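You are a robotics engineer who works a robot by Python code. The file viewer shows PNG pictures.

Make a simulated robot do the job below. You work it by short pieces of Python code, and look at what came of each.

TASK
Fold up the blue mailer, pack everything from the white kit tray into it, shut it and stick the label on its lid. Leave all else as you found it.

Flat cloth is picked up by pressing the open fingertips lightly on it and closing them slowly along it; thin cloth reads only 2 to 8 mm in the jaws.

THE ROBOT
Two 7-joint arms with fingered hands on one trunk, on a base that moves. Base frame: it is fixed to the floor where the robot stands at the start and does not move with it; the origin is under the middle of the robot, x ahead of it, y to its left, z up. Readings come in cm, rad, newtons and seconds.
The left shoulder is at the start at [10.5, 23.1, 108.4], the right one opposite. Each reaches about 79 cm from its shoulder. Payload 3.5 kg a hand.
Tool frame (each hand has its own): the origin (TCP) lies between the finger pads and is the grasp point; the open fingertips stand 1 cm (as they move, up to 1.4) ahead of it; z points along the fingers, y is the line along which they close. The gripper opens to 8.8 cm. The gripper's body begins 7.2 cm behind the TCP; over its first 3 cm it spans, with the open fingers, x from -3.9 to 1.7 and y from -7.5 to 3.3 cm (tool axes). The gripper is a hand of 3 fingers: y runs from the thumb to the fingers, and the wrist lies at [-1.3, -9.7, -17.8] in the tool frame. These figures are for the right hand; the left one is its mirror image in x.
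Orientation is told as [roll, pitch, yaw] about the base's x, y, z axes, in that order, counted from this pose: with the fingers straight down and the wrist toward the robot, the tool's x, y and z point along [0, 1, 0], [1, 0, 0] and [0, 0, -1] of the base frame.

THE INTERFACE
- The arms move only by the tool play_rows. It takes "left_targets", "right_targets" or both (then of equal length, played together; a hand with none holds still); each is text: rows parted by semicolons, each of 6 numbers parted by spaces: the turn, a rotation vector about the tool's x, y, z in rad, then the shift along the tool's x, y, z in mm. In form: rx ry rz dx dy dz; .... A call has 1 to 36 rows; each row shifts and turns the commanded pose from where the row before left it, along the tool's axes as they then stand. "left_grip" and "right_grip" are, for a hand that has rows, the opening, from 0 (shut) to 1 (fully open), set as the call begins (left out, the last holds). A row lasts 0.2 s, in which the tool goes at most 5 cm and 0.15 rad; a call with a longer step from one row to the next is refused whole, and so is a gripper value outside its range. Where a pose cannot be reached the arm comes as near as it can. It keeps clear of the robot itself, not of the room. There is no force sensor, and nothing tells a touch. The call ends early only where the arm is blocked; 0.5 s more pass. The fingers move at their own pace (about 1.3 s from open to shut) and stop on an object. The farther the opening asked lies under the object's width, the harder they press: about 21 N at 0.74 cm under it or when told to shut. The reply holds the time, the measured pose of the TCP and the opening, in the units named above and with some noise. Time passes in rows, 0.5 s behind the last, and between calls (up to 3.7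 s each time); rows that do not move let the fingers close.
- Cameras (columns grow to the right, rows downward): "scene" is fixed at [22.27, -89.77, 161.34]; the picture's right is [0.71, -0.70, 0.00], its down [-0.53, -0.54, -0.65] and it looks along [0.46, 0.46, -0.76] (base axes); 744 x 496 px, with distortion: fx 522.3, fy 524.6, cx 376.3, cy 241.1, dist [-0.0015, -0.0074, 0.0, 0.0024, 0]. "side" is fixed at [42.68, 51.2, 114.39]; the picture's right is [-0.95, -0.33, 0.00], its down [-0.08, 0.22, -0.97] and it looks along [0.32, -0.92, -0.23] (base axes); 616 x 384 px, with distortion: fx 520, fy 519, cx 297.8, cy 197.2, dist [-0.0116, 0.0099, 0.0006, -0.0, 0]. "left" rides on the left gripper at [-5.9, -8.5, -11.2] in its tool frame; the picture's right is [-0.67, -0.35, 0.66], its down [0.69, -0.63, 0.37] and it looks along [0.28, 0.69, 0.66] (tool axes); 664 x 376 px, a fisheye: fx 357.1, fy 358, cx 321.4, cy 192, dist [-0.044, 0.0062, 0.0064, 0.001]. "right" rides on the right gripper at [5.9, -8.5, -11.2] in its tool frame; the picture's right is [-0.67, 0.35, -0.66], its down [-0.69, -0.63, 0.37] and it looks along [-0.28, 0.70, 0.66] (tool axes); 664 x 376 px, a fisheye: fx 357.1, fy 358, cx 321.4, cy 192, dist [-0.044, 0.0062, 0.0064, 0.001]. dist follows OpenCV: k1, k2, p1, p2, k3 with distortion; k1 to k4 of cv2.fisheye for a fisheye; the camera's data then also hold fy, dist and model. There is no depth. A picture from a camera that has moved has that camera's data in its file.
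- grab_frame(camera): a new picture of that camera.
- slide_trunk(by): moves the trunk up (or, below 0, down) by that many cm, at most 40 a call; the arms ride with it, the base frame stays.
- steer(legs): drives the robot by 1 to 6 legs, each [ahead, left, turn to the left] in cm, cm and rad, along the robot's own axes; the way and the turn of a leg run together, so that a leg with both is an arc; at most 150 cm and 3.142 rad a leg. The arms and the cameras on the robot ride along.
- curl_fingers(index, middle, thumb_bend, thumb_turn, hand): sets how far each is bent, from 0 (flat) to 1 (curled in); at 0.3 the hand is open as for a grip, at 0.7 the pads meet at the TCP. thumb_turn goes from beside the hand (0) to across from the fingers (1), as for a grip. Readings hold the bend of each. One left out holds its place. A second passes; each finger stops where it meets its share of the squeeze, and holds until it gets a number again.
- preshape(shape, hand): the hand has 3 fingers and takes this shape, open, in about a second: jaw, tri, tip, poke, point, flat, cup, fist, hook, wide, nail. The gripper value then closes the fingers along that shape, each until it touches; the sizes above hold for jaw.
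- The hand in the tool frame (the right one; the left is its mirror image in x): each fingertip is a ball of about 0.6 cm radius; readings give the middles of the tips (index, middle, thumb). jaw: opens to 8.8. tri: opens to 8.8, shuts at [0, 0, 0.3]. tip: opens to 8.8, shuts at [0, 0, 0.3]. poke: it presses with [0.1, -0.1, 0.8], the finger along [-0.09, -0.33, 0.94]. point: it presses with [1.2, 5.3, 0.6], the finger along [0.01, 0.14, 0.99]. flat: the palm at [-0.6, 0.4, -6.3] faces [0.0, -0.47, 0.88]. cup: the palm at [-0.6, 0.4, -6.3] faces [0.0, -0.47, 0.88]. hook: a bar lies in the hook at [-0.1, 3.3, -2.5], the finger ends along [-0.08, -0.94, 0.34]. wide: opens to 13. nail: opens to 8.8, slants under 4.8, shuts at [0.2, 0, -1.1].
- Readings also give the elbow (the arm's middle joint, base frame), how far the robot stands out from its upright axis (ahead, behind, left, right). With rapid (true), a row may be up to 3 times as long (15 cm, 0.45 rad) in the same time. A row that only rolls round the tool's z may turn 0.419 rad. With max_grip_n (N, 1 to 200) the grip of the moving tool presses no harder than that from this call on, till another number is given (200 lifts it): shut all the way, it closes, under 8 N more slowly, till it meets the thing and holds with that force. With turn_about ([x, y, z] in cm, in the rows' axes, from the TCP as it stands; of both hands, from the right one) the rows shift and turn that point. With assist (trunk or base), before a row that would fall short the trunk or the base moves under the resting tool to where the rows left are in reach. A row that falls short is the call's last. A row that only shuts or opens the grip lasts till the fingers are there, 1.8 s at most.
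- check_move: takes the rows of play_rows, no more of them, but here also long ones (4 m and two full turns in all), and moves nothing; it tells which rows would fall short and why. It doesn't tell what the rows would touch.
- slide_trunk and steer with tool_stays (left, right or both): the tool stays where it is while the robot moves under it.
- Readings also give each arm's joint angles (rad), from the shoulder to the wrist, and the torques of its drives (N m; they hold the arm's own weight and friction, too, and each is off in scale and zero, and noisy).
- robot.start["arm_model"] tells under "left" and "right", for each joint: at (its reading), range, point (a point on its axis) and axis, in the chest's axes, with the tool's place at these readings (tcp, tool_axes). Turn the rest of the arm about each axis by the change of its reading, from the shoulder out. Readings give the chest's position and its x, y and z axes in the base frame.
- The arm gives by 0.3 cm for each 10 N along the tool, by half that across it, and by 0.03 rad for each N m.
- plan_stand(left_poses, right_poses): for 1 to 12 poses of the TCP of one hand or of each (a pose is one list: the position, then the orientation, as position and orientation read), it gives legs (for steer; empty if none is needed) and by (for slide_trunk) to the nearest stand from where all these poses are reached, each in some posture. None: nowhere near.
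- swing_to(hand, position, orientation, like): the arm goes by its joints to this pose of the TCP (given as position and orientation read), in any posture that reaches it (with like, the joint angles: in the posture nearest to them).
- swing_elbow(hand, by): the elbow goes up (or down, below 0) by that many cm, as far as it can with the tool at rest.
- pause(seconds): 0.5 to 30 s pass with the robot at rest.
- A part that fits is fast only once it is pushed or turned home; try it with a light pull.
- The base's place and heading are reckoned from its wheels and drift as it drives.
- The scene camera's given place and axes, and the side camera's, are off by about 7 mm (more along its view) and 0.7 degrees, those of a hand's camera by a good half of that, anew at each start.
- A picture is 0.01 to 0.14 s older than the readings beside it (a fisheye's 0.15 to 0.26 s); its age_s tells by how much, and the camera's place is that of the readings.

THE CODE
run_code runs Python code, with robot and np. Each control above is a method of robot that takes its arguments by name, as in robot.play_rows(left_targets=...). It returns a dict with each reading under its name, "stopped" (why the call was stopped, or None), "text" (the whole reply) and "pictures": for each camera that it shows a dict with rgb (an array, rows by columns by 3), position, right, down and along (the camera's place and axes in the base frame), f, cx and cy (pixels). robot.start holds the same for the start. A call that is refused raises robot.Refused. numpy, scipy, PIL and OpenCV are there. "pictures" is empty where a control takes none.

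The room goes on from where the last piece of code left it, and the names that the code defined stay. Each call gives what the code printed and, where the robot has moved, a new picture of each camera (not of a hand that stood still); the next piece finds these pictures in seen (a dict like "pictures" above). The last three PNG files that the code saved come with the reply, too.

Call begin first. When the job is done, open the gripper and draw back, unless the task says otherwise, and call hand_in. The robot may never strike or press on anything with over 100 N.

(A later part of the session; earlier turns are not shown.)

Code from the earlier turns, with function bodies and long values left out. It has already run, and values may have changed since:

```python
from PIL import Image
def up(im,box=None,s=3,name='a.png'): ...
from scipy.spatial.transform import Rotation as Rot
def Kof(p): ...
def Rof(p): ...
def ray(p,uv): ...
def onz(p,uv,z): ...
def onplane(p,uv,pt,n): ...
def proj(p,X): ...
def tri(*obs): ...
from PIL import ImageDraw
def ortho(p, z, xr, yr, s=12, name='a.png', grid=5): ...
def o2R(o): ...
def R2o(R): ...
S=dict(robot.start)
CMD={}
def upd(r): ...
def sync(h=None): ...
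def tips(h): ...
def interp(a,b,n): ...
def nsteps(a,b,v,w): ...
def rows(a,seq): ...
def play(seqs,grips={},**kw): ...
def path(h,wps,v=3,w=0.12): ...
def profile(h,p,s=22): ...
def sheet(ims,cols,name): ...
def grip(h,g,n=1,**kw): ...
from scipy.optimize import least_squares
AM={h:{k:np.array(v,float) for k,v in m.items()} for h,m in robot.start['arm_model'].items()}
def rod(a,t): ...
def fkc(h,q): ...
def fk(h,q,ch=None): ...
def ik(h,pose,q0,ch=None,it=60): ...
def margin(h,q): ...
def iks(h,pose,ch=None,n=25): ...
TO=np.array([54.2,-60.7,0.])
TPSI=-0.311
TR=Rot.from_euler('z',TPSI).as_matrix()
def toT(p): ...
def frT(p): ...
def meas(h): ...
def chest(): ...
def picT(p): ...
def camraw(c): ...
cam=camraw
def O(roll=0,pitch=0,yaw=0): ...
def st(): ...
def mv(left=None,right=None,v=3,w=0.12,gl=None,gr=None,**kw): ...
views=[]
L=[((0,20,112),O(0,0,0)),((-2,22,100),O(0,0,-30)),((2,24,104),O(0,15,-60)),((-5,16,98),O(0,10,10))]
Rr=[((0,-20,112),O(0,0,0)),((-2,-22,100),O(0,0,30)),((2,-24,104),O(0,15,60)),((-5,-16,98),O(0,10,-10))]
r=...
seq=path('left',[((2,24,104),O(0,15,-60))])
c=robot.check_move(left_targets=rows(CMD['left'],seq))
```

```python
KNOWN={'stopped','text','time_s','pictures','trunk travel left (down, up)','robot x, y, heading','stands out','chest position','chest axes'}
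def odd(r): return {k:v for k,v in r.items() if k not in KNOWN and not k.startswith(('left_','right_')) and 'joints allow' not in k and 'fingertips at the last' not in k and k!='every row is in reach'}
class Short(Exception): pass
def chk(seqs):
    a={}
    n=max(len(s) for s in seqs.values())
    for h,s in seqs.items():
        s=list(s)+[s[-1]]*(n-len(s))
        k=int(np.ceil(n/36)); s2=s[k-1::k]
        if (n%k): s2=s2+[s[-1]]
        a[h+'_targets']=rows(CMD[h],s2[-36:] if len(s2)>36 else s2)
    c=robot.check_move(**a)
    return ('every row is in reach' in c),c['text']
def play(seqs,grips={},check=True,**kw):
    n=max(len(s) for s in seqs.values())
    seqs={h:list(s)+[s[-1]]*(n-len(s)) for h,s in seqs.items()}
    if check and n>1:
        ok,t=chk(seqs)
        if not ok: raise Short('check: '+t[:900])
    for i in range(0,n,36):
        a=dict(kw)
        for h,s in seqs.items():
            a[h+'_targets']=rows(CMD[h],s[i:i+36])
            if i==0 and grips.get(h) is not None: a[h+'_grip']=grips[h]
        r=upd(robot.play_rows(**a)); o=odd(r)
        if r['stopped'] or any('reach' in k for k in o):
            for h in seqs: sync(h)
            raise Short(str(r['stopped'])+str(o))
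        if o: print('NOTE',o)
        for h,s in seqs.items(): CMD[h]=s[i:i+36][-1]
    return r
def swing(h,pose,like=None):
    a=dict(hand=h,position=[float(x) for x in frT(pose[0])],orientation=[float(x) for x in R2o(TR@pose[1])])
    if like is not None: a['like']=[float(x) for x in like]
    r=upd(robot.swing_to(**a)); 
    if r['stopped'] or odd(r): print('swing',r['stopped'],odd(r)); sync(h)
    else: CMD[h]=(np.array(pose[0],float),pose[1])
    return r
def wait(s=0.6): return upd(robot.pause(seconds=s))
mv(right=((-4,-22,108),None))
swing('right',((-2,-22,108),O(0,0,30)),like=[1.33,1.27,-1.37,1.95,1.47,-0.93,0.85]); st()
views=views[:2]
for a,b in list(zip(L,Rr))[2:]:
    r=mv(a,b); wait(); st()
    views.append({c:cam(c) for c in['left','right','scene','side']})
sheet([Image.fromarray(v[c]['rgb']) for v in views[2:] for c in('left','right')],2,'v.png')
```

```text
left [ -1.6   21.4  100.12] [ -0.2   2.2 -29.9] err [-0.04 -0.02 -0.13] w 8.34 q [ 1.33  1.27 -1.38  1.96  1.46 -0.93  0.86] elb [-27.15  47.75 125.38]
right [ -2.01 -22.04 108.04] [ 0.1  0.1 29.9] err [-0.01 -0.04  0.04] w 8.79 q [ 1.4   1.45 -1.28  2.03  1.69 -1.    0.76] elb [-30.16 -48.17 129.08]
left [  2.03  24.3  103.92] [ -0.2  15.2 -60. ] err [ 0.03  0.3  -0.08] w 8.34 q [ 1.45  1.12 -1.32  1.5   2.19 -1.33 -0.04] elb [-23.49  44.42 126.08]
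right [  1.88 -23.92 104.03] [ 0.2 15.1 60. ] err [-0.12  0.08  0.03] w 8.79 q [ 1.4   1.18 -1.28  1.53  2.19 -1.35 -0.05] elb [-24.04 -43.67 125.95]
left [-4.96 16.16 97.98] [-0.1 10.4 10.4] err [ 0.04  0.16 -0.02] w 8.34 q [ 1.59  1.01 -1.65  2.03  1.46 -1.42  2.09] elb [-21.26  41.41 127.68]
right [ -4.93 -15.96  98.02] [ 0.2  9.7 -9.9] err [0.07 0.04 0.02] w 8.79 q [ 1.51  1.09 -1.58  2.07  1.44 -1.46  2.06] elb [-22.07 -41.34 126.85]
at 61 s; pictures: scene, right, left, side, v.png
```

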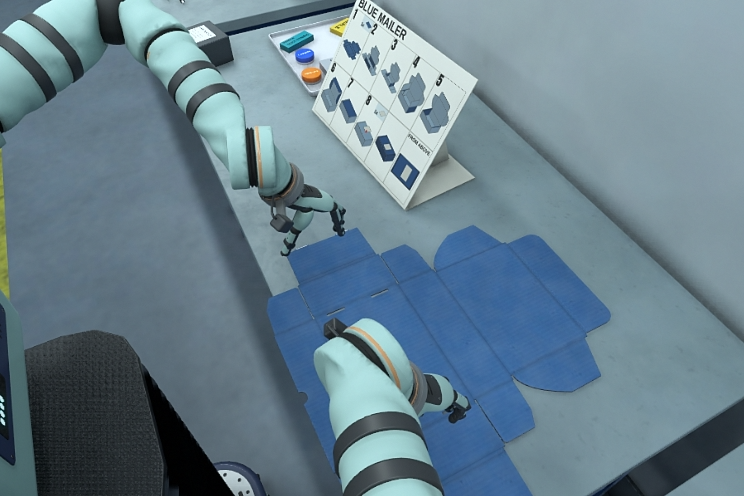

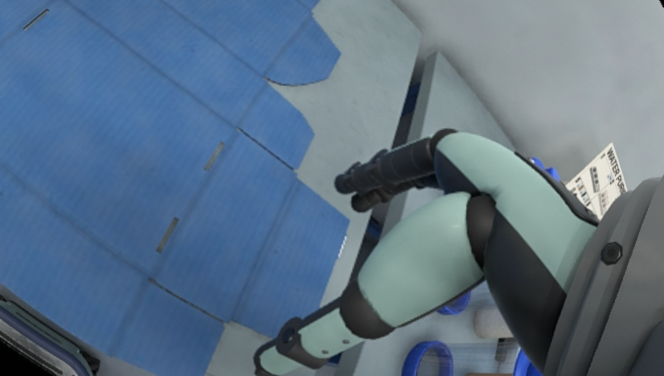

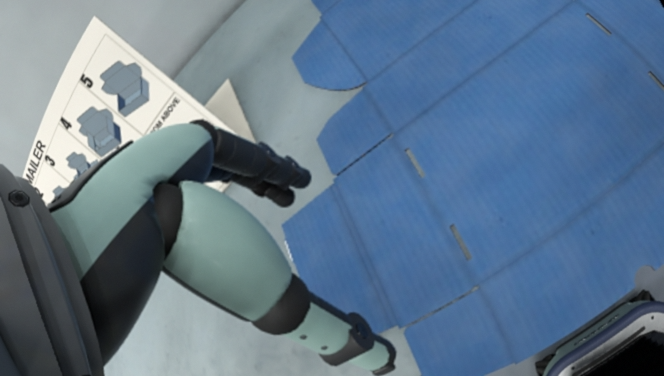

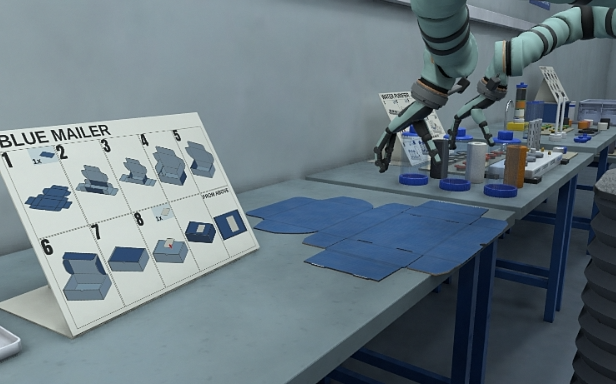

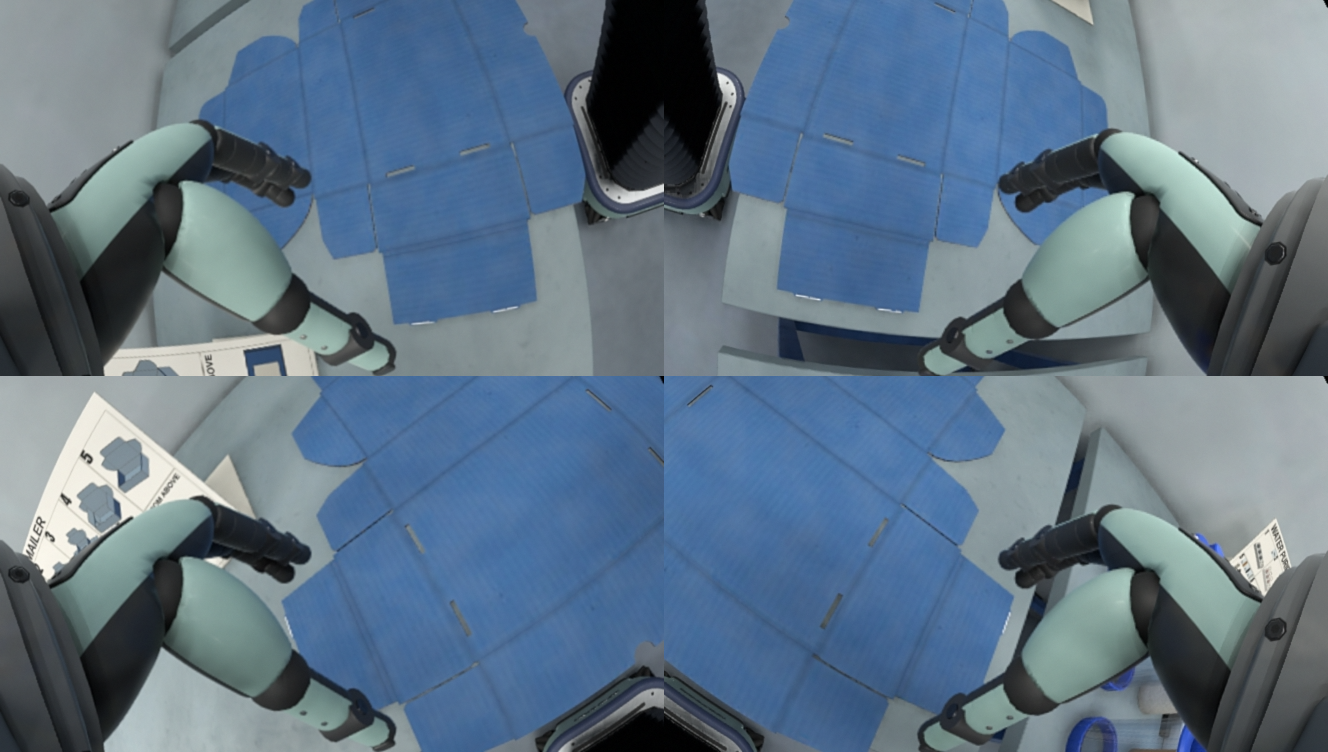

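```python
a=ortho(views[2]['left'],80.5,(-20,26),(-4,33),20,'t.png',2)
b=ortho(views[2]['right'],80.5,(-20,26),(-33,4),20,'t.png',2)
sheet([a,b],2,'a.png')
a=ortho(views[0]['left'],80.5,(0,44),(-4,33),20,'t.png',2)
b=ortho(views[0]['right'],80.5,(0,44),(-33,4),20,'t.png',2)
sheet([a,b],2,'b.png')
import os; os.remove('t.png')
```

```text
at 61 s; pictures: a.png, b.png
```

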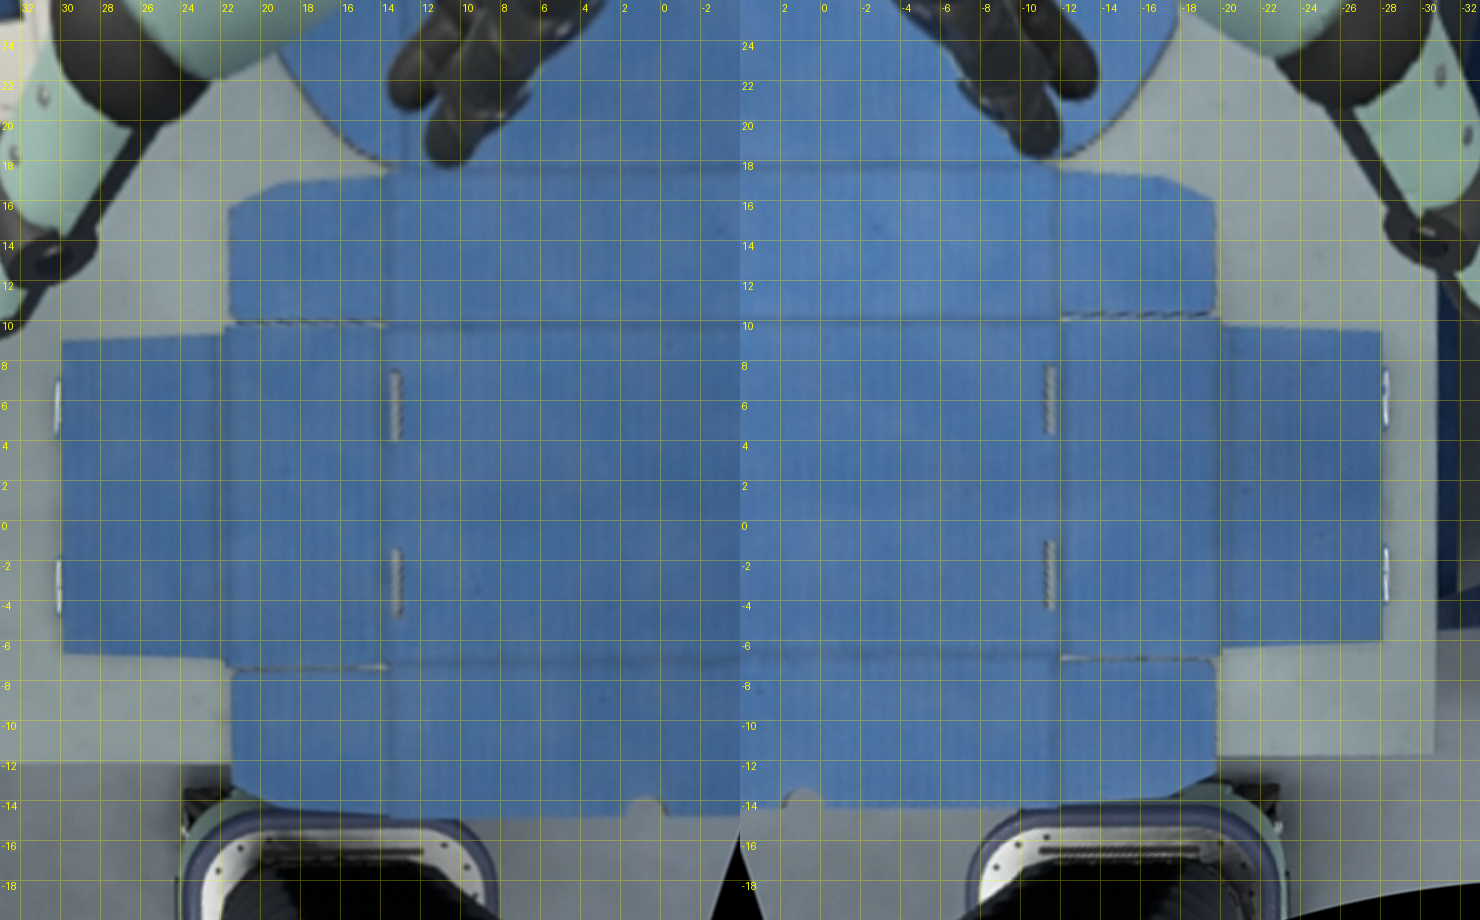

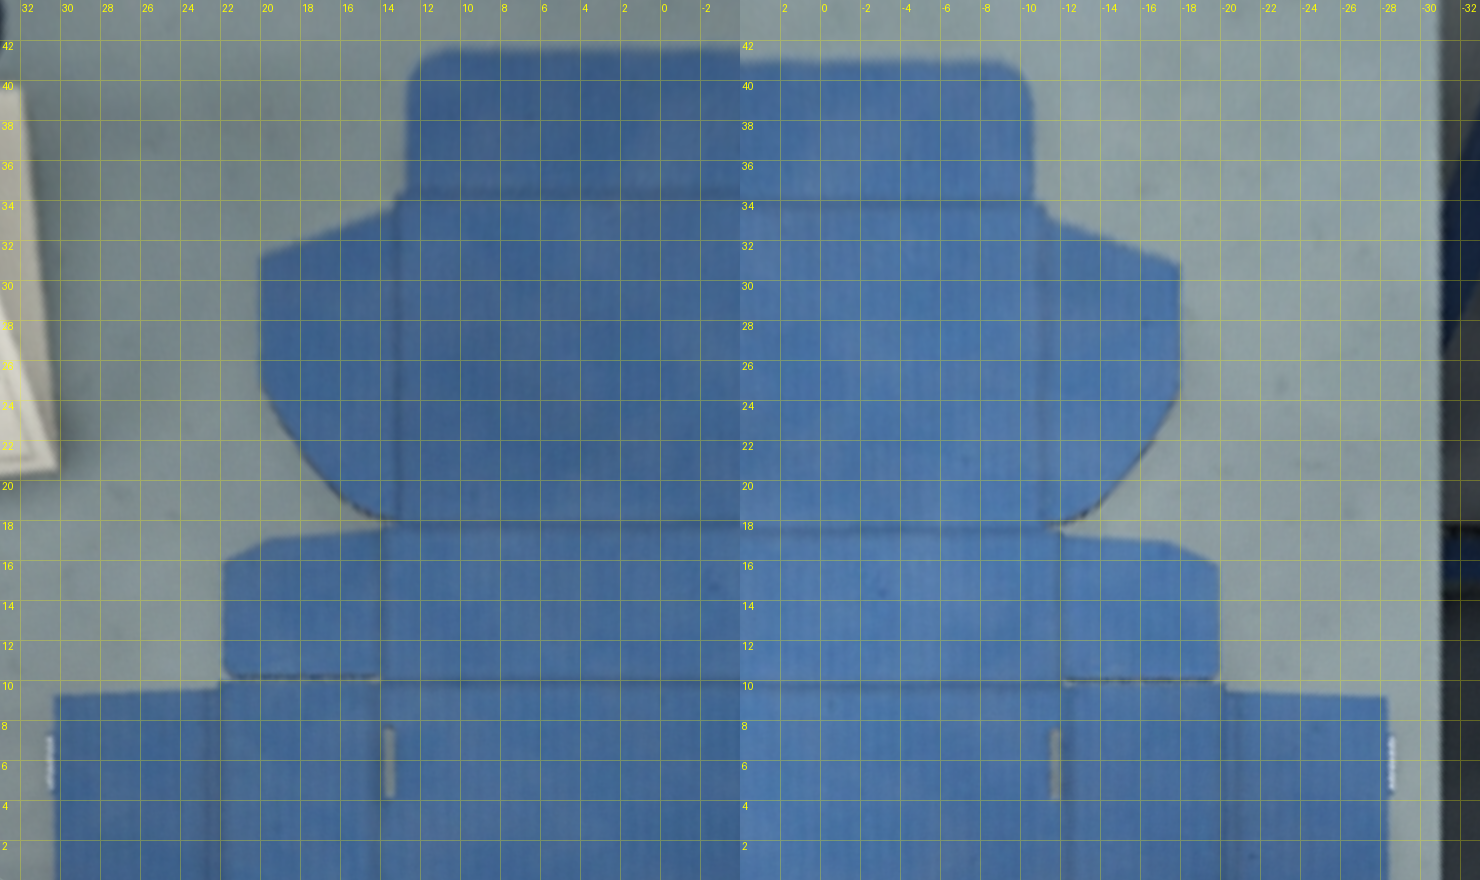

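```python
from scipy.ndimage import map_coordinates, gaussian_filter
D=dict(a=8.45,b=13.0,fw=16.1,bw=16.2,eb=12.65,ee=20.65,lid=32.6,tk=39.7,tw=11.6,lw=12.05,we=19.0,so=20.8,ss=21.4,si=29.1)
def panels(D):
    d=type('d',(),D);Pn={}
    # name:(parent, hinge point, hinge axis, polygon)
    Pn['base']=(None,None,None,[(-d.a,-d.b),(d.a,-d.b),(d.a,d.b),(-d.a,d.b)])
    Pn['F']=('base',(-d.a,0),(0,1),[(-d.a,-d.eb),(-d.a,d.eb),(-d.fw,d.eb),(-d.fw,1),(-d.fw+.7,.7),(-d.fw+1,0),(-d.fw+.7,-.7),(-d.fw,-1),(-d.fw,-d.eb)])
    Pn['B']=('base',(d.a,0),(0,-1),[(d.a,-d.eb),(d.a,d.eb),(d.bw,d.eb),(d.bw,-d.eb)])
    Pn['lid']=('B',(d.bw,0),(0,-1),[(d.bw,-d.lw),(d.bw,d.lw),(d.lid,d.lw),(d.lid,-d.lw)])
    Pn['T']=('lid',(d.lid,0),(0,-1),[(d.lid,-d.tw),(d.lid,d.tw),(d.tk-2,d.tw),(d.tk-.6,d.tw-.6),(d.tk,d.tw-2),(d.tk,-d.tw+2),(d.tk-.6,-d.tw+.6),(d.tk-2,-d.tw)])
    for s,n in((1,'L'),(-1,'R')):
        for f,m in((-1,'F'),(1,'B')):
            Pn['e'+m+n]=(m,(0,s*d.eb),(s,0),[(f*(d.a+.25),s*d.eb),(f*(d.a+.25),s*(d.ee-.3)),(f*(d.a+.7),s*d.ee),(f*14.3,s*d.ee),(f*15.5,s*18.2),(f*15.9,s*d.eb)])
        Pn['w'+n]=('lid',(0,s*d.lw),(s,0),[(16.4,s*d.lw),(16.6,s*13.3),(17.5,s*15),(20,s*17.2),(23.3,s*d.we),(29.6,s*d.we),(31.9,s*(d.lw+.2))])
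        Pn['s'+n]=('base',(0,s*d.b),(s,0),[(-d.a,s*d.b),(d.a,s*d.b),(d.a,s*d.so),(-d.a,s*d.so)])
        Pn['t'+n]=('s'+n,(0,s*d.so),(s,0),[(-8.15,s*d.so),(8.15,s*d.so),(8.15,s*d.ss),(-8.15,s*d.ss)])
        Pn['i'+n]=('t'+n,(0,s*d.ss),(s,0),[(-8.15,s*d.ss),(8.15,s*d.ss),(7.8,s*d.si),(-7.8,s*d.si)])
    return Pn
def frames(B,D=D):
    Pn=panels(D);F={}
    for k,(par,hp,ax,poly) in Pn.items():
        if par is None:
            F[k]=(Rot.from_euler('xyz',np.radians([B.get('roll',0),B.get('pitch',0),B['yaw']])).as_matrix(),np.array([B['u'],B['v'],B['z']]))
        else:
            R,t=F[par];Ri=rod(np.array([*ax,0.]),np.radians(B.get(k,0)));p=np.array([*hp,0.])
            F[k]=(R@Ri,t+R@(p-Ri@p))
    return F
def bp(B,k,u,v,w=0):
    R,t=frames(B)[k];return R@np.array([u,v,w],float)+t
def polys(B,D=D):
    F=frames(B,D);return {k:np.c_[np.array(v[3]),np.zeros(len(v[3]))]@F[k][0].T+F[k][1] for k,v in panels(D).items()}
def outline(D):
    d=type('d',(),D);E=[]
    for s in(1,-1):
        E+=[((-d.fw,s*2),(-d.fw,s*12),(-1,0)),((-14,s*d.ee),(-9.6,s*d.ee),(0,s)),((14,s*d.ee),(9.6,s*d.ee),(0,s)),((-2.5,s*d.si),(2.5,s*d.si),(0,s)),((24,s*d.we),(29,s*d.we),(0,s)),((d.tk,s*.5),(d.tk,s*9),(1,0)),((33.3,s*d.tw),(37.3,s*d.tw),(0,s)),((8.12,s*22.2),(7.83,s*28.4),(1,0)),((-8.12,s*22.2),(-7.83,s*28.4),(-1,0))]
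    X=[];N=[]
    for a,b,n in E:
        for t in np.linspace(0,1,6): X.append(np.array(a)*(1-t)+np.array(b)*t);N.append(n)
    return np.array(X),np.array(N,float)
CAL={c:np.zeros(6) for c in('left','right','scene','side')}
def calp(p,x):
    q=dict(p);R=Rof(p);q['position']=p['position']+R.T@x[:3]
    R2=Rot.from_rotvec(np.radians(x[3:])).as_matrix()@R;q['right'],q['down'],q['along']=R2;return q
def blue(p):
    im=np.asarray(p['rgb']).astype(float);return gaussian_filter((im[...,2]-im[...,0])/(im.sum(2)+20)*3,0.6)
obsP=[v[c] for v in views for c in('left','right')]+[views[0]['scene'],views[0]['side'],views[1]['side']]
BL=[blue(p) for p in obsP]
keys=['fw','ee','si','we','tk','tw']
def unpack(x):
    C={c:x[6*i:6*i+6] for i,c in enumerate(CAL)};B=dict(u=x[24],v=x[25],z=x[26],yaw=x[27]);D2=dict(D)
    for i,k in enumerate(keys): D2[k]=x[28+i]
    return C,B,D2
def opts(B,D2):
    X,N=outline(D2);R,t=frames(B,D2)['base'];return np.c_[X,np.zeros(len(X))]@R.T+t,np.c_[N,np.zeros(len(X))]@R.T
x=np.r_[np.zeros(24),1.45,0.9,80.5,0,[D[k] for k in keys]]
for c,i in(('scene',2),('side',3)): x[6*i:6*i+3]=Rof(views[0][c])@np.array([1.45,0.9,0])
x0=x.copy()
for it,rg in enumerate([7,5,3,3]):
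    C,B,D2=unpack(x);X,N=opts(B,D2);M=[]
    for p,bl in zip(obsP,BL):
        q=calp(p,C[p['name']]);a=proj(q,X);T=np.cross(N,[0,0,1]);tt=proj(q,X+T*.1)-a;n=np.c_[-tt[:,1],tt[:,0]];n/=np.linalg.norm(n,axis=1)[:,None]
        n*=np.sign(((proj(q,X+N*.1)-a)*n).sum(1))[:,None]
        ts=np.arange(-rg-2,rg+2.01,.25);pp=a[:,None]+n[:,None]*ts[None,:,None]
        v=map_coordinates(bl,[pp[...,1],pp[...,0]],order=1,cval=np.nan);lum=map_coordinates(np.asarray(p['rgb']).mean(2),[pp[...,1],pp[...,0]],order=1,cval=np.nan)
        g=v[:,:-4]-v[:,4:];j=np.nanargmax(np.nan_to_num(g,nan=-1),1);ok=(~np.isnan(v).any(1))&(v[:,0]>.45)&(v[:,-1]<.3)&(g[np.arange(len(j)),j]>.1)&(lum[:,-1]>60)
        M.append((np.where(ok)[0],(a+n*ts[j+2][:,None])[ok],n[ok]))
    def res(x):
        C,B,D2=unpack(x);X,N=opts(B,D2);r=[]
        for p,(i,m,n) in zip(obsP,M):
            if len(i): r.append(((proj(calp(p,C[p['name']]),X[i])-m)*n).sum(1)/1.0)
        sg=np.r_[[.4]*3,[.4]*3,[.4]*3,[.4]*3,[1]*3,[.8]*3,[1]*3,[.8]*3,5,5,.5,5,[.5]*len(keys)]
        return np.r_[np.concatenate(r),(x-x0)/sg*2]
    s=least_squares(res,x,loss='soft_l1');x=s.x
    print([len(m[0]) for m in M],np.sqrt(np.mean(s.fun**2)))
C,B,D2=unpack(x);print(C,B,D2)
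```

```text
[64, 60, 49, 53, 51, 55, 31, 33, 76, 68, 68] 0.4777607880488784
[65, 63, 51, 53, 51, 53, 30, 35, 76, 72, 72] 0.47496172905851053
[65, 65, 54, 55, 50, 54, 34, 37, 76, 79, 81] 0.4832451343852237
[65, 65, 55, 55, 50, 54, 33, 37, 76, 79, 80] 0.47608232145948964
{'left': array([ 0.25,  0.15, -0.09,  0.17, -0.01, -0.01]), 'right': array([-0.28, -0.08, -0.23, -0.1 ,  0.02,  0.03]), 'scene': array([ 0.44, -0.99,  2.  ,  0.09, -0.07,  0.18]), 'side': array([-0.17,  0.3 ,  0.56,  0.03,  0.28, -0.02])} {'u': np.float64(1.1763189753436343), 'v': np.float64(1.0698901199600495), 'z': np.float64(80.27522529400679), 'yaw': np.float64(0.3616654013584967)} {'a': 8.45, 'b': 13.0, 'fw': np.float64(16.17185808701437), 'bw': 16.2, 'eb': 12.65, 'ee': np.float64(20.708299150438368), 'lid': 32.6, 'tk': np.float64(39.877635198959766), 'tw': np.float64(11.461264151992774), 'lw': 12.05, 'we': np.float64(18.837317974446727), 'so': 20.8, 'ss': 21.4, 'si': np.float64(29.156744136424326)}
at 61 s; pictures: none, as the robot has not moved
```

```python
CAL.update(C);D.update({k:float(v) for k,v in D2.items()});BX={k:float(v) for k,v in B.items()};BX['z']=80.2
def cam(c): 
    p=camraw(c);return calp(p,CAL[c])
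def draw(p,B=None,box=None,s=2,pts=None,only=None):
    a=Image.fromarray(np.asarray(p['rgb']));box=box or (0,0,a.width,a.height)
    a=a.crop(box);a=a.resize((int(a.width*s),int(a.height*s)),Image.LANCZOS);d=ImageDraw.Draw(a)
    f=lambda X:(proj(p,X)+.5-np.array(box[:2]))*s
    if B:
        for k,pl in polys(B).items():
            if only and k not in only: continue
            X=np.concatenate([np.linspace(pl[i],pl[(i+1)%len(pl)],7) for i in range(len(pl))])
            if ((X-p['position'])@p['along']).min()<1: continue
            d.line([tuple(x) for x in f(X)],fill=(255,230,0),width=1)
    for h in AM:
        if p['name'] in AM and h==p['name']: continue
        for x in f(p['tips'][h]): d.ellipse([x[0]-2,x[1]-2,x[0]+2,x[1]+2],outline=(255,0,0))
    if pts is not None:
        for x in f(pts): d.ellipse([x[0]-3,x[1]-3,x[0]+3,x[1]+3],outline=(0,255,0))
    return a
PIC={}
SCB=(230,150,650,496);SDB=(230,90,560,310)
def look(B=None,cams=('scene','side'),name='a.png'):
    for c in cams: PIC[c]=cam(c)
    return show(B,cams,name)
def show(B=None,cams=('scene','side'),name='a.png',only=None):
    ims=[draw(PIC[c],B,{'scene':SCB,'side':SDB}.get(c),{'scene':2,'side':2.5}.get(c,1.26),only=only) for c in cams]
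    if len(ims)<=2: sheet(ims,len(ims),name)
    else:
        w=840;a=Image.new('RGB',(1680,692+474))
        for i,im in enumerate(ims): a.paste(im,((i%2)*840,(i//2)*692))
        a.save(name)
look(BX,('scene','side','left','right'))
```

```text
at 61 s; pictures: a.png
```

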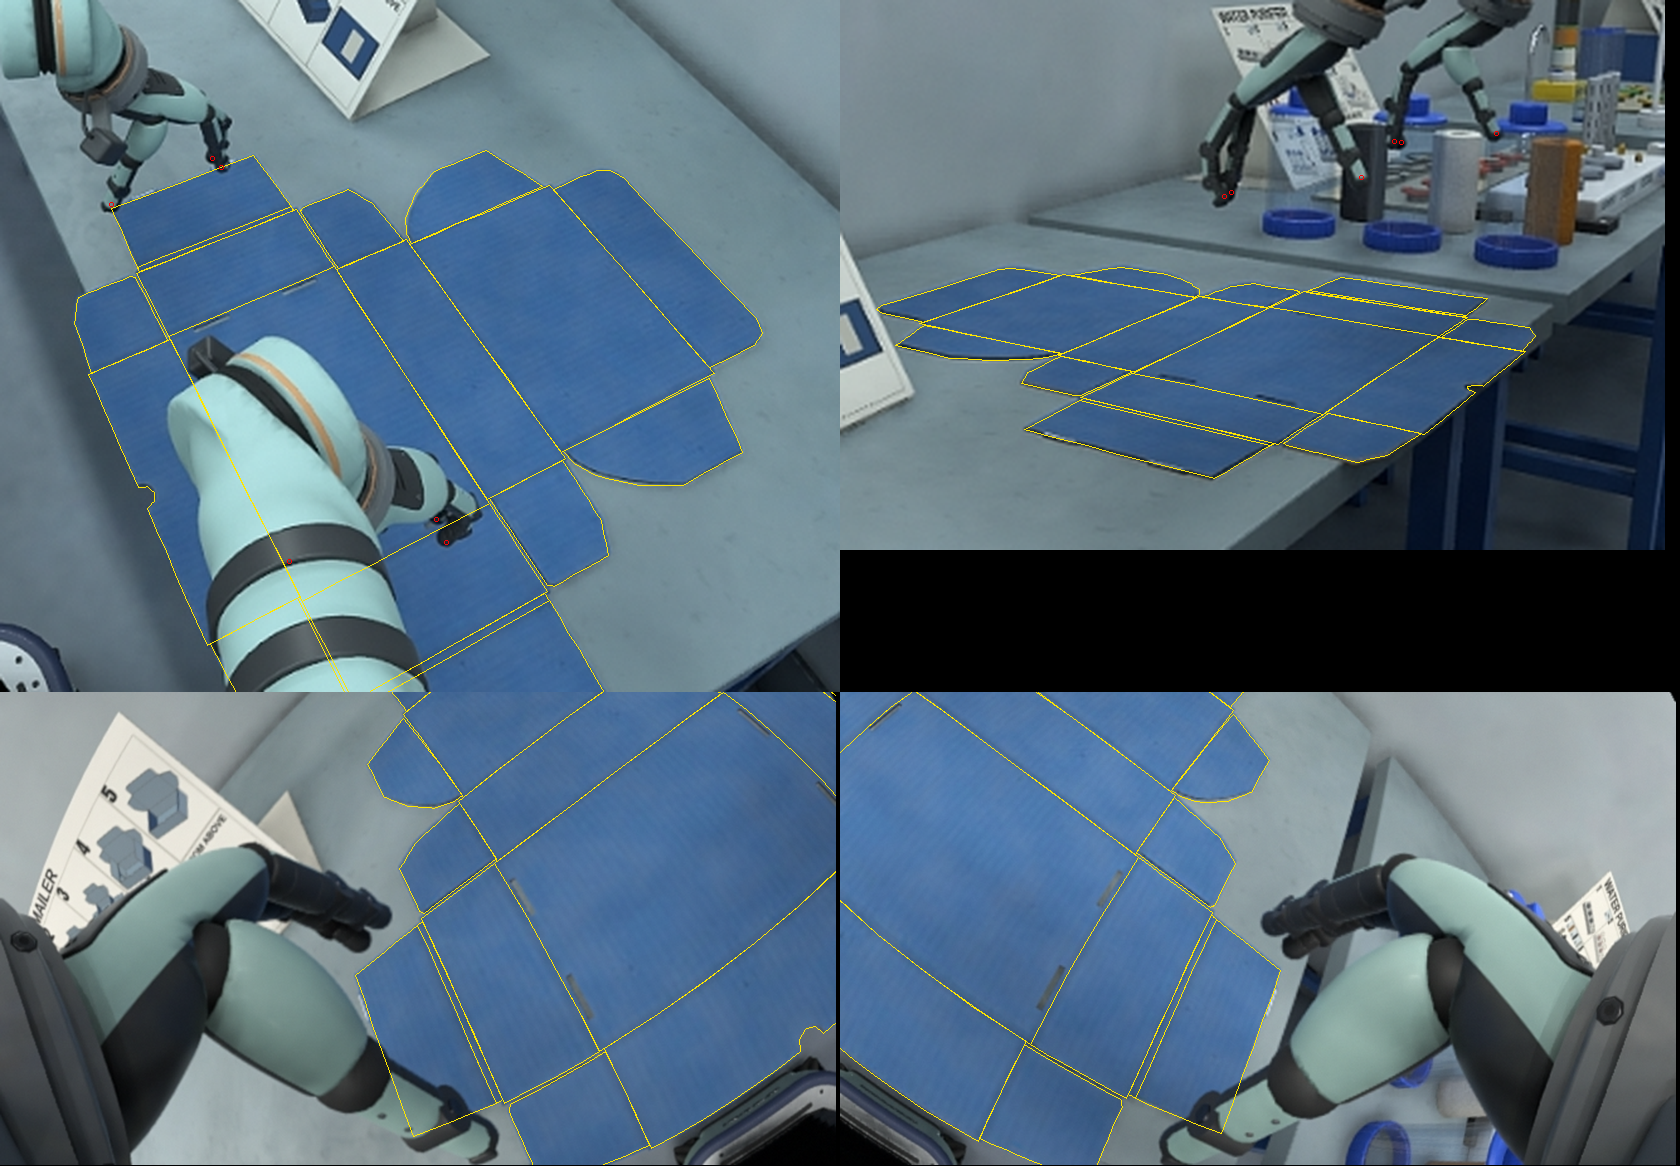

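```python
def force(h,t0):
    q=S[h+'_joint angles'];p,R,pts,axs=fk(h,q)
    J=np.cross(axs,p-pts)/100
    return np.linalg.lstsq(J[:5],-(np.array(S[h+'_joint torques'])-t0)[:5],rcond=None)[0]
def tq(h): return np.array(S[h+'_joint torques'])
upd(robot.preshape(shape='flat',hand='right'))
mv(left=((-1.5,6,85),O(0,0,-75)),right=((-12,-22,98),O(0,0,30)),gl=0.85)
mv(left=((-1.5,6,82.2),None),v=1);wait();t0=tq('left')
for z in [81.8,81.5,81.3,81.1,80.9]:
    mv(left=((-1.5,6,z),None));
    print(z,meas('left')[0],tips('left')[:,2],S['left_fingertips'],force('left',t0))
```

```text
81.8 [-1.53  6.06 81.71] [81.33 81.43 81.55] [[-0.54, 4.25, 0.37], [0.87, 4.35, 0.26], [-0.07, -4.44, 0.17]] [ 1.08 -0.78  0.36]
81.5 [-1.45  6.01 81.55] [81.17 81.27 81.39] [[-0.54, 4.25, 0.37], [0.87, 4.35, 0.26], [-0.07, -4.44, 0.17]] [ 0.95  0.07 -0.22]
81.3 [-1.32  6.   81.22] [80.83 80.93 81.07] [[-0.54, 4.25, 0.37], [0.87, 4.35, 0.26], [-0.07, -4.44, 0.17]] [-0.95  1.41  2.48]
81.1 [-1.64  5.87 81.28] [80.91 80.95 81.11] [[-0.54, 4.25, 0.37], [0.97, 4.44, 0.32], [-0.07, -4.44, 0.17]] [ 1.35 -0.02  3.72]
80.9 [-1.65  5.87 81.24] [80.88 80.93 81.06] [[-0.54, 4.25, 0.37], [0.97, 4.44, 0.32], [-0.07, -4.44, 0.17]] [ 2.72 -0.29  4.94]
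at 71 s; pictures: scene, right, left, side
```

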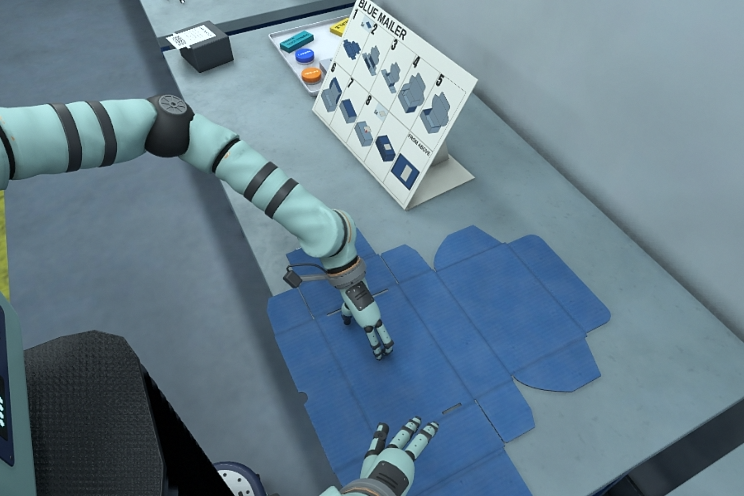

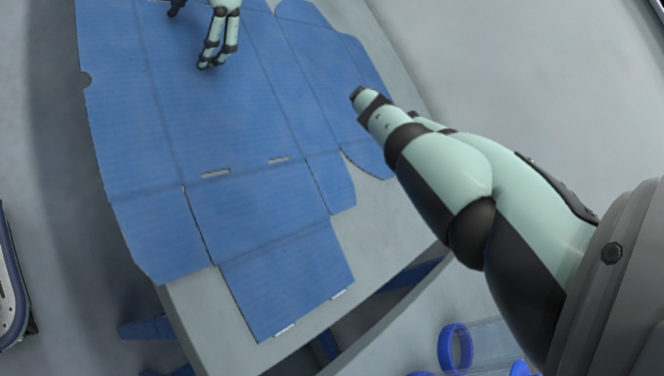

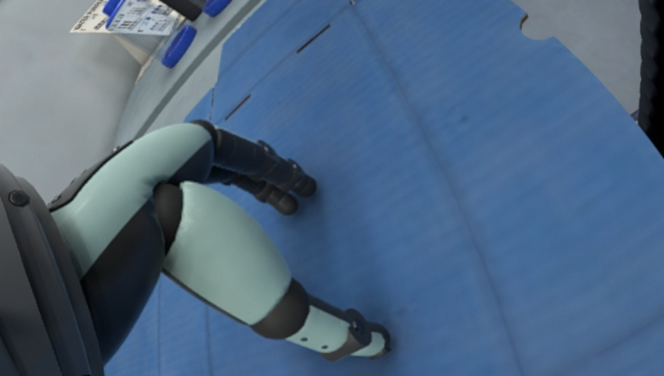

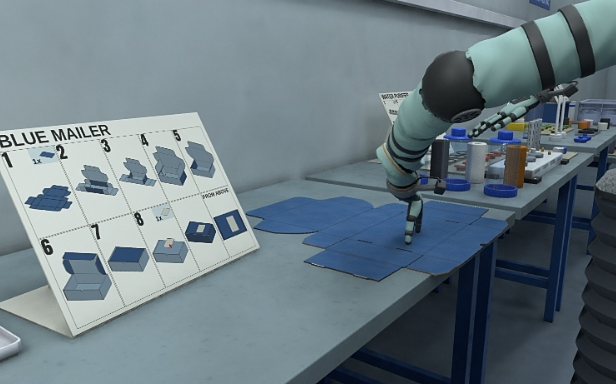

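```python
def unit(v): v=np.array(v,float);return v/np.linalg.norm(v)
def dirv(az,el): a,e=np.radians([az,el]);return np.array([np.cos(a)*np.cos(e),np.sin(a)*np.cos(e),np.sin(e)])
def stickR(d,n=(0,0,-1)):
    d=unit(d);n=np.array(n,float);n=unit(n-(n@d)*d)
    dt=np.array([0,.754,.657]);nt=np.array([0,-.657,.754])
    A=np.c_[d,n,np.cross(d,n)]@np.c_[dt,nt,np.cross(dt,nt)].T
    return Rot.from_matrix(A).as_matrix()
def TIP(h,i=1): return np.array(S[h+'_fingertips'][i],float)
def at(pt,R,off): return (np.array(pt,float)-R@np.array(off,float),R)
def plan(h,seq,q=None,verbose=True):
    q=np.array(S[h+'_joint angles']) if q is None else q;worst=9;el=999
    for i,ps in enumerate(seq):
        q,e=ik(h,ps,q,it=25)
        if e>0.02: print('ik fail at',i,'of',len(seq),round(e,3),q);return q
        worst=min(worst,margin(h,q));el=min(el,fk(h,q)[2][3:6,2].min())
    if verbose: print(h,'ok margin',round(worst,2),'lowest elbow/wrist',round(el,1),q)
    return q
print(S['right_fingertips'])
tf=TIP('right');Rs=stickR(dirv(30,-28))
def arcF(ang,r,v): a=np.radians(ang);return bp(BX,'base',-D['a']-r*np.cos(a),v,r*np.sin(a))
w1=[at((-20,-6,86),Rs,tf),at((-18,-4,78.7),Rs,tf),at((-13.9,-2,78.7),Rs,tf)]
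w2=[at(arcF(a,6.5,-3),Rs,tf) for a in range(-10,41,10)]
plan('right',path('right',w1+w2));print(chk({'right':path('right',w1+w2)}))
mv(right=w1[:2]);mv(right=w1[2:],v=1);mv(right=w2,v=0.7);wait();st()
look(dict(BX,F=46),('scene','side','left','right'))
```

```text
[[0.96, 8.11, -2.19], [-0.86, 8.96, -1.7], [3.41, 4.73, -4.05]]
right ok margin 0.03 lowest elbow/wrist 90.1 [-0.23  0.27 -0.61  2.14  0.25 -1.03  0.39]
(True, 'every row is in reach\nright fingertips at the last pose, as now bent (base frame): [[40.6, -57.3, 84.6], [41.9, -58.9, 84.4], [36.5, -55.7, 85.7]]')
left [-1.37  5.84 81.47] [ -0.1  -0.4 -74.6] err [ 0.13 -0.16  0.57] w 7.45 q [ 1.17  0.62 -1.51  1.28  1.93 -0.62 -0.51] elb [-19.89  34.49 112.61]
right [-19.96  -5.43  80.54] [  0.1 -12.5  29.9] err [-0.07  0.01 -0.16] w 0.0 q [-0.07  0.48 -0.79  2.16  0.16 -1.07  0.77] elb [-49.54 -35.11  94.75]
at 79 s; pictures: scene, right, side, a.png
```

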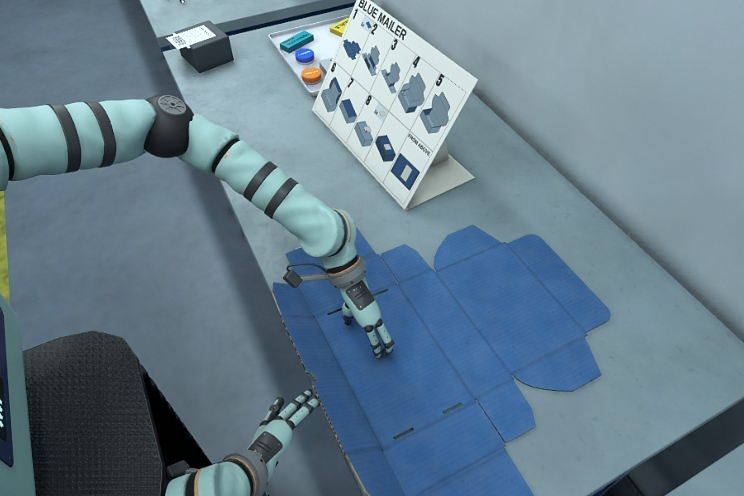

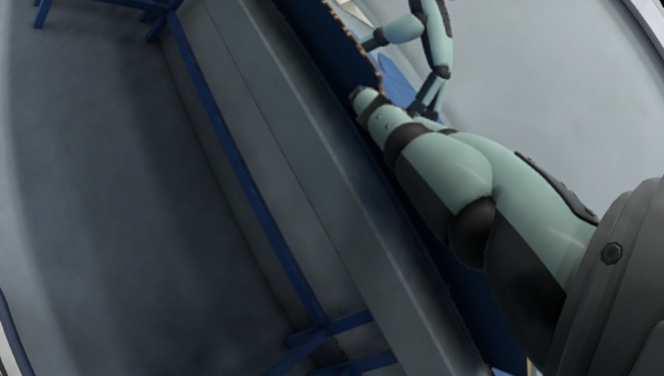

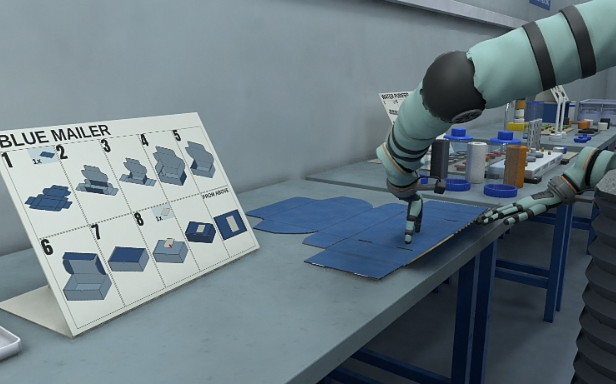

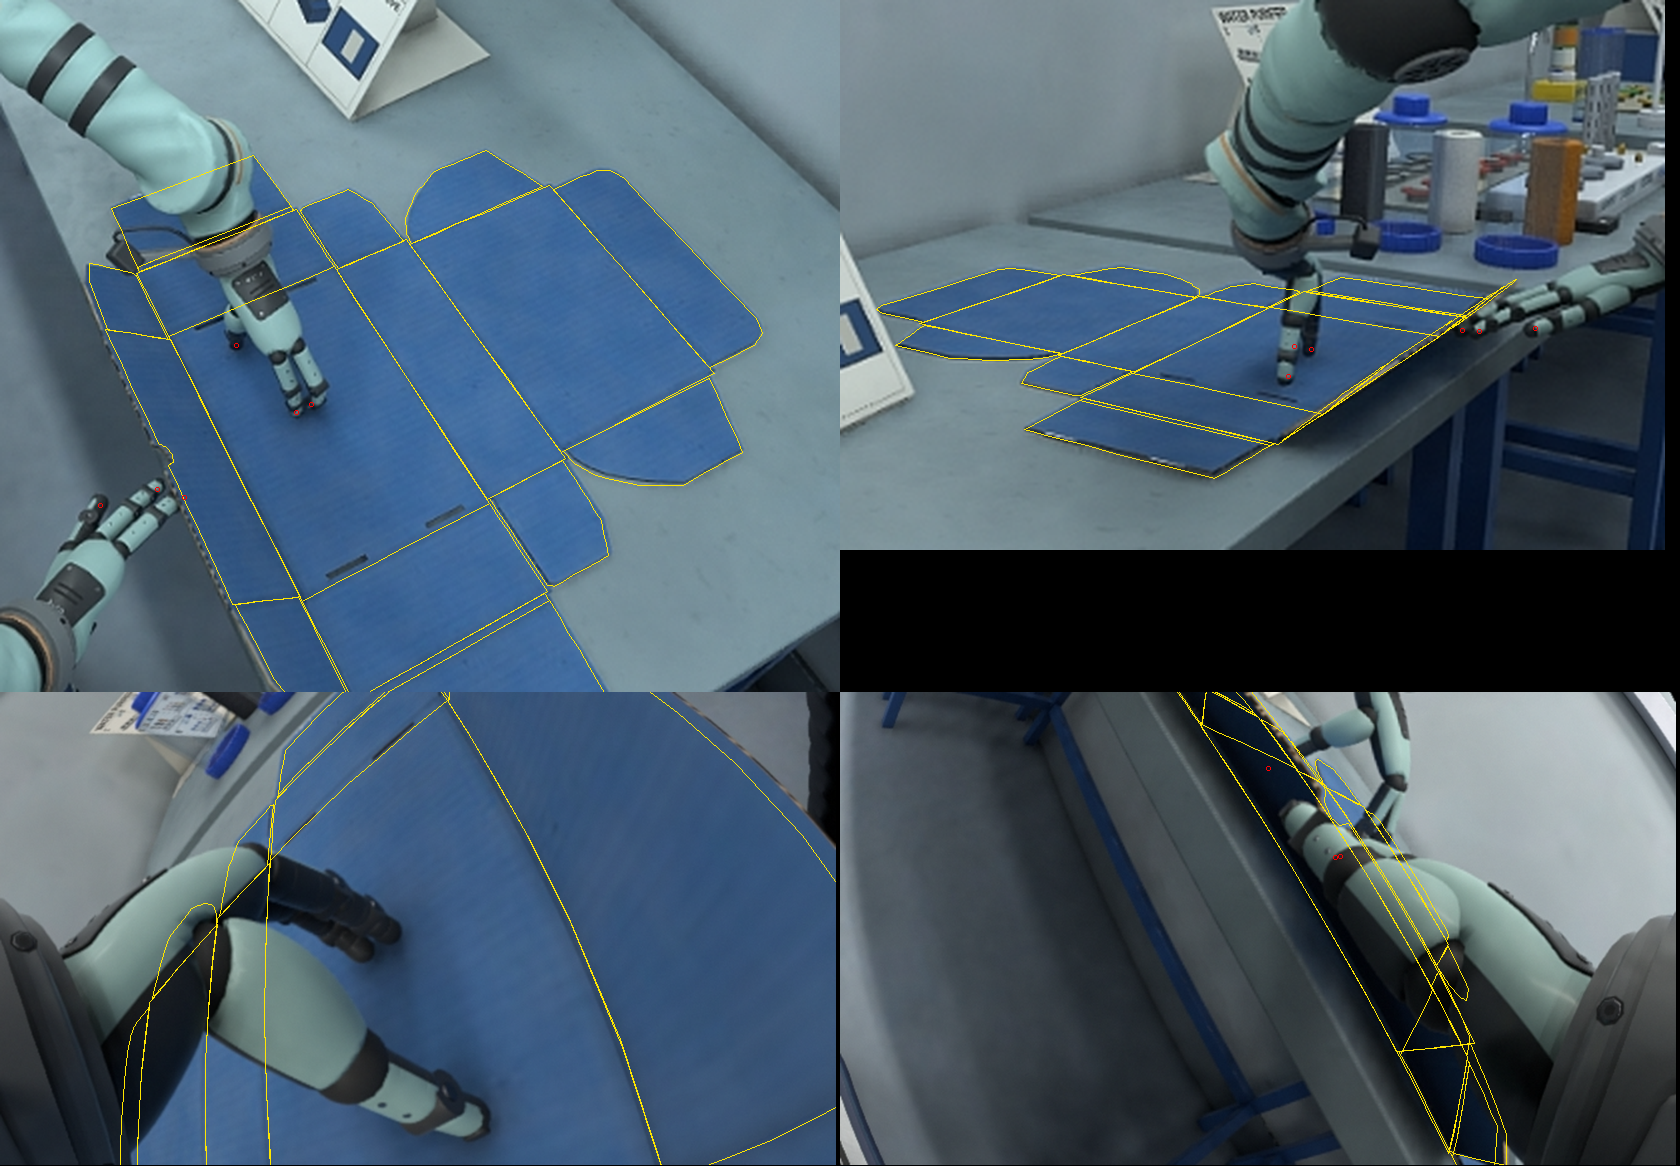

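```python
mv(left=((-1.5,6,80.55),None));print(force('left',t0))
tr0=tq('right')
mv(right=[at(arcF(a,6.3,-3),Rs,tf) for a in range(50,91,10)],v=0.7);wait();st();print(force('left',t0),tips('right'))
look(dict(BX,F=95),name='a.png')
mv(right=[at(arcF(a,6.3,-3),Rs,tf) for a in range(80,29,-10)],v=1);wait(1);st()
look(dict(BX,F=60),name='b.png')
```

```text
[-2.26  1.58 16.84]
left [-1.4   6.   81.22] [ -0.2  -0.5 -74.6] err [ 0.1  -0.    0.67] w 7.48 q [ 1.16  0.61 -1.51  1.27  1.94 -0.62 -0.52] elb [-19.98  34.52 112.58]
right [-14.94  -5.33  82.73] [ -0.3 -13.3  30.4] err [-0.03  0.08 -0.09] w 0.0 q [ 0.08  0.46 -0.73  2.12  0.32 -1.14  0.75] elb [-44.4  -34.6   94.57]
[ 1.62 -0.59 13.5 ] [[ -9.06  -0.75  86.72]
 [ -7.2   -1.84  86.6 ]
 [-13.5   -0.51  87.74]]
left [-1.38  5.97 81.21] [ -0.2  -0.6 -74.7] err [ 0.12 -0.03  0.66] w 7.47 q [ 1.16  0.61 -1.51  1.27  1.94 -0.62 -0.53] elb [-19.91  34.83 112.35]
right [-20.45  -5.49  79.55] [  0.1 -13.2  30. ] err [-0.08 -0.05 -0.12] w 0.0 q [-0.08  0.48 -0.8   2.13  0.12 -1.02  0.77] elb [-50.05 -35.2   94.45]
at 87 s; pictures: scene, right, side, a.png, b.png
```

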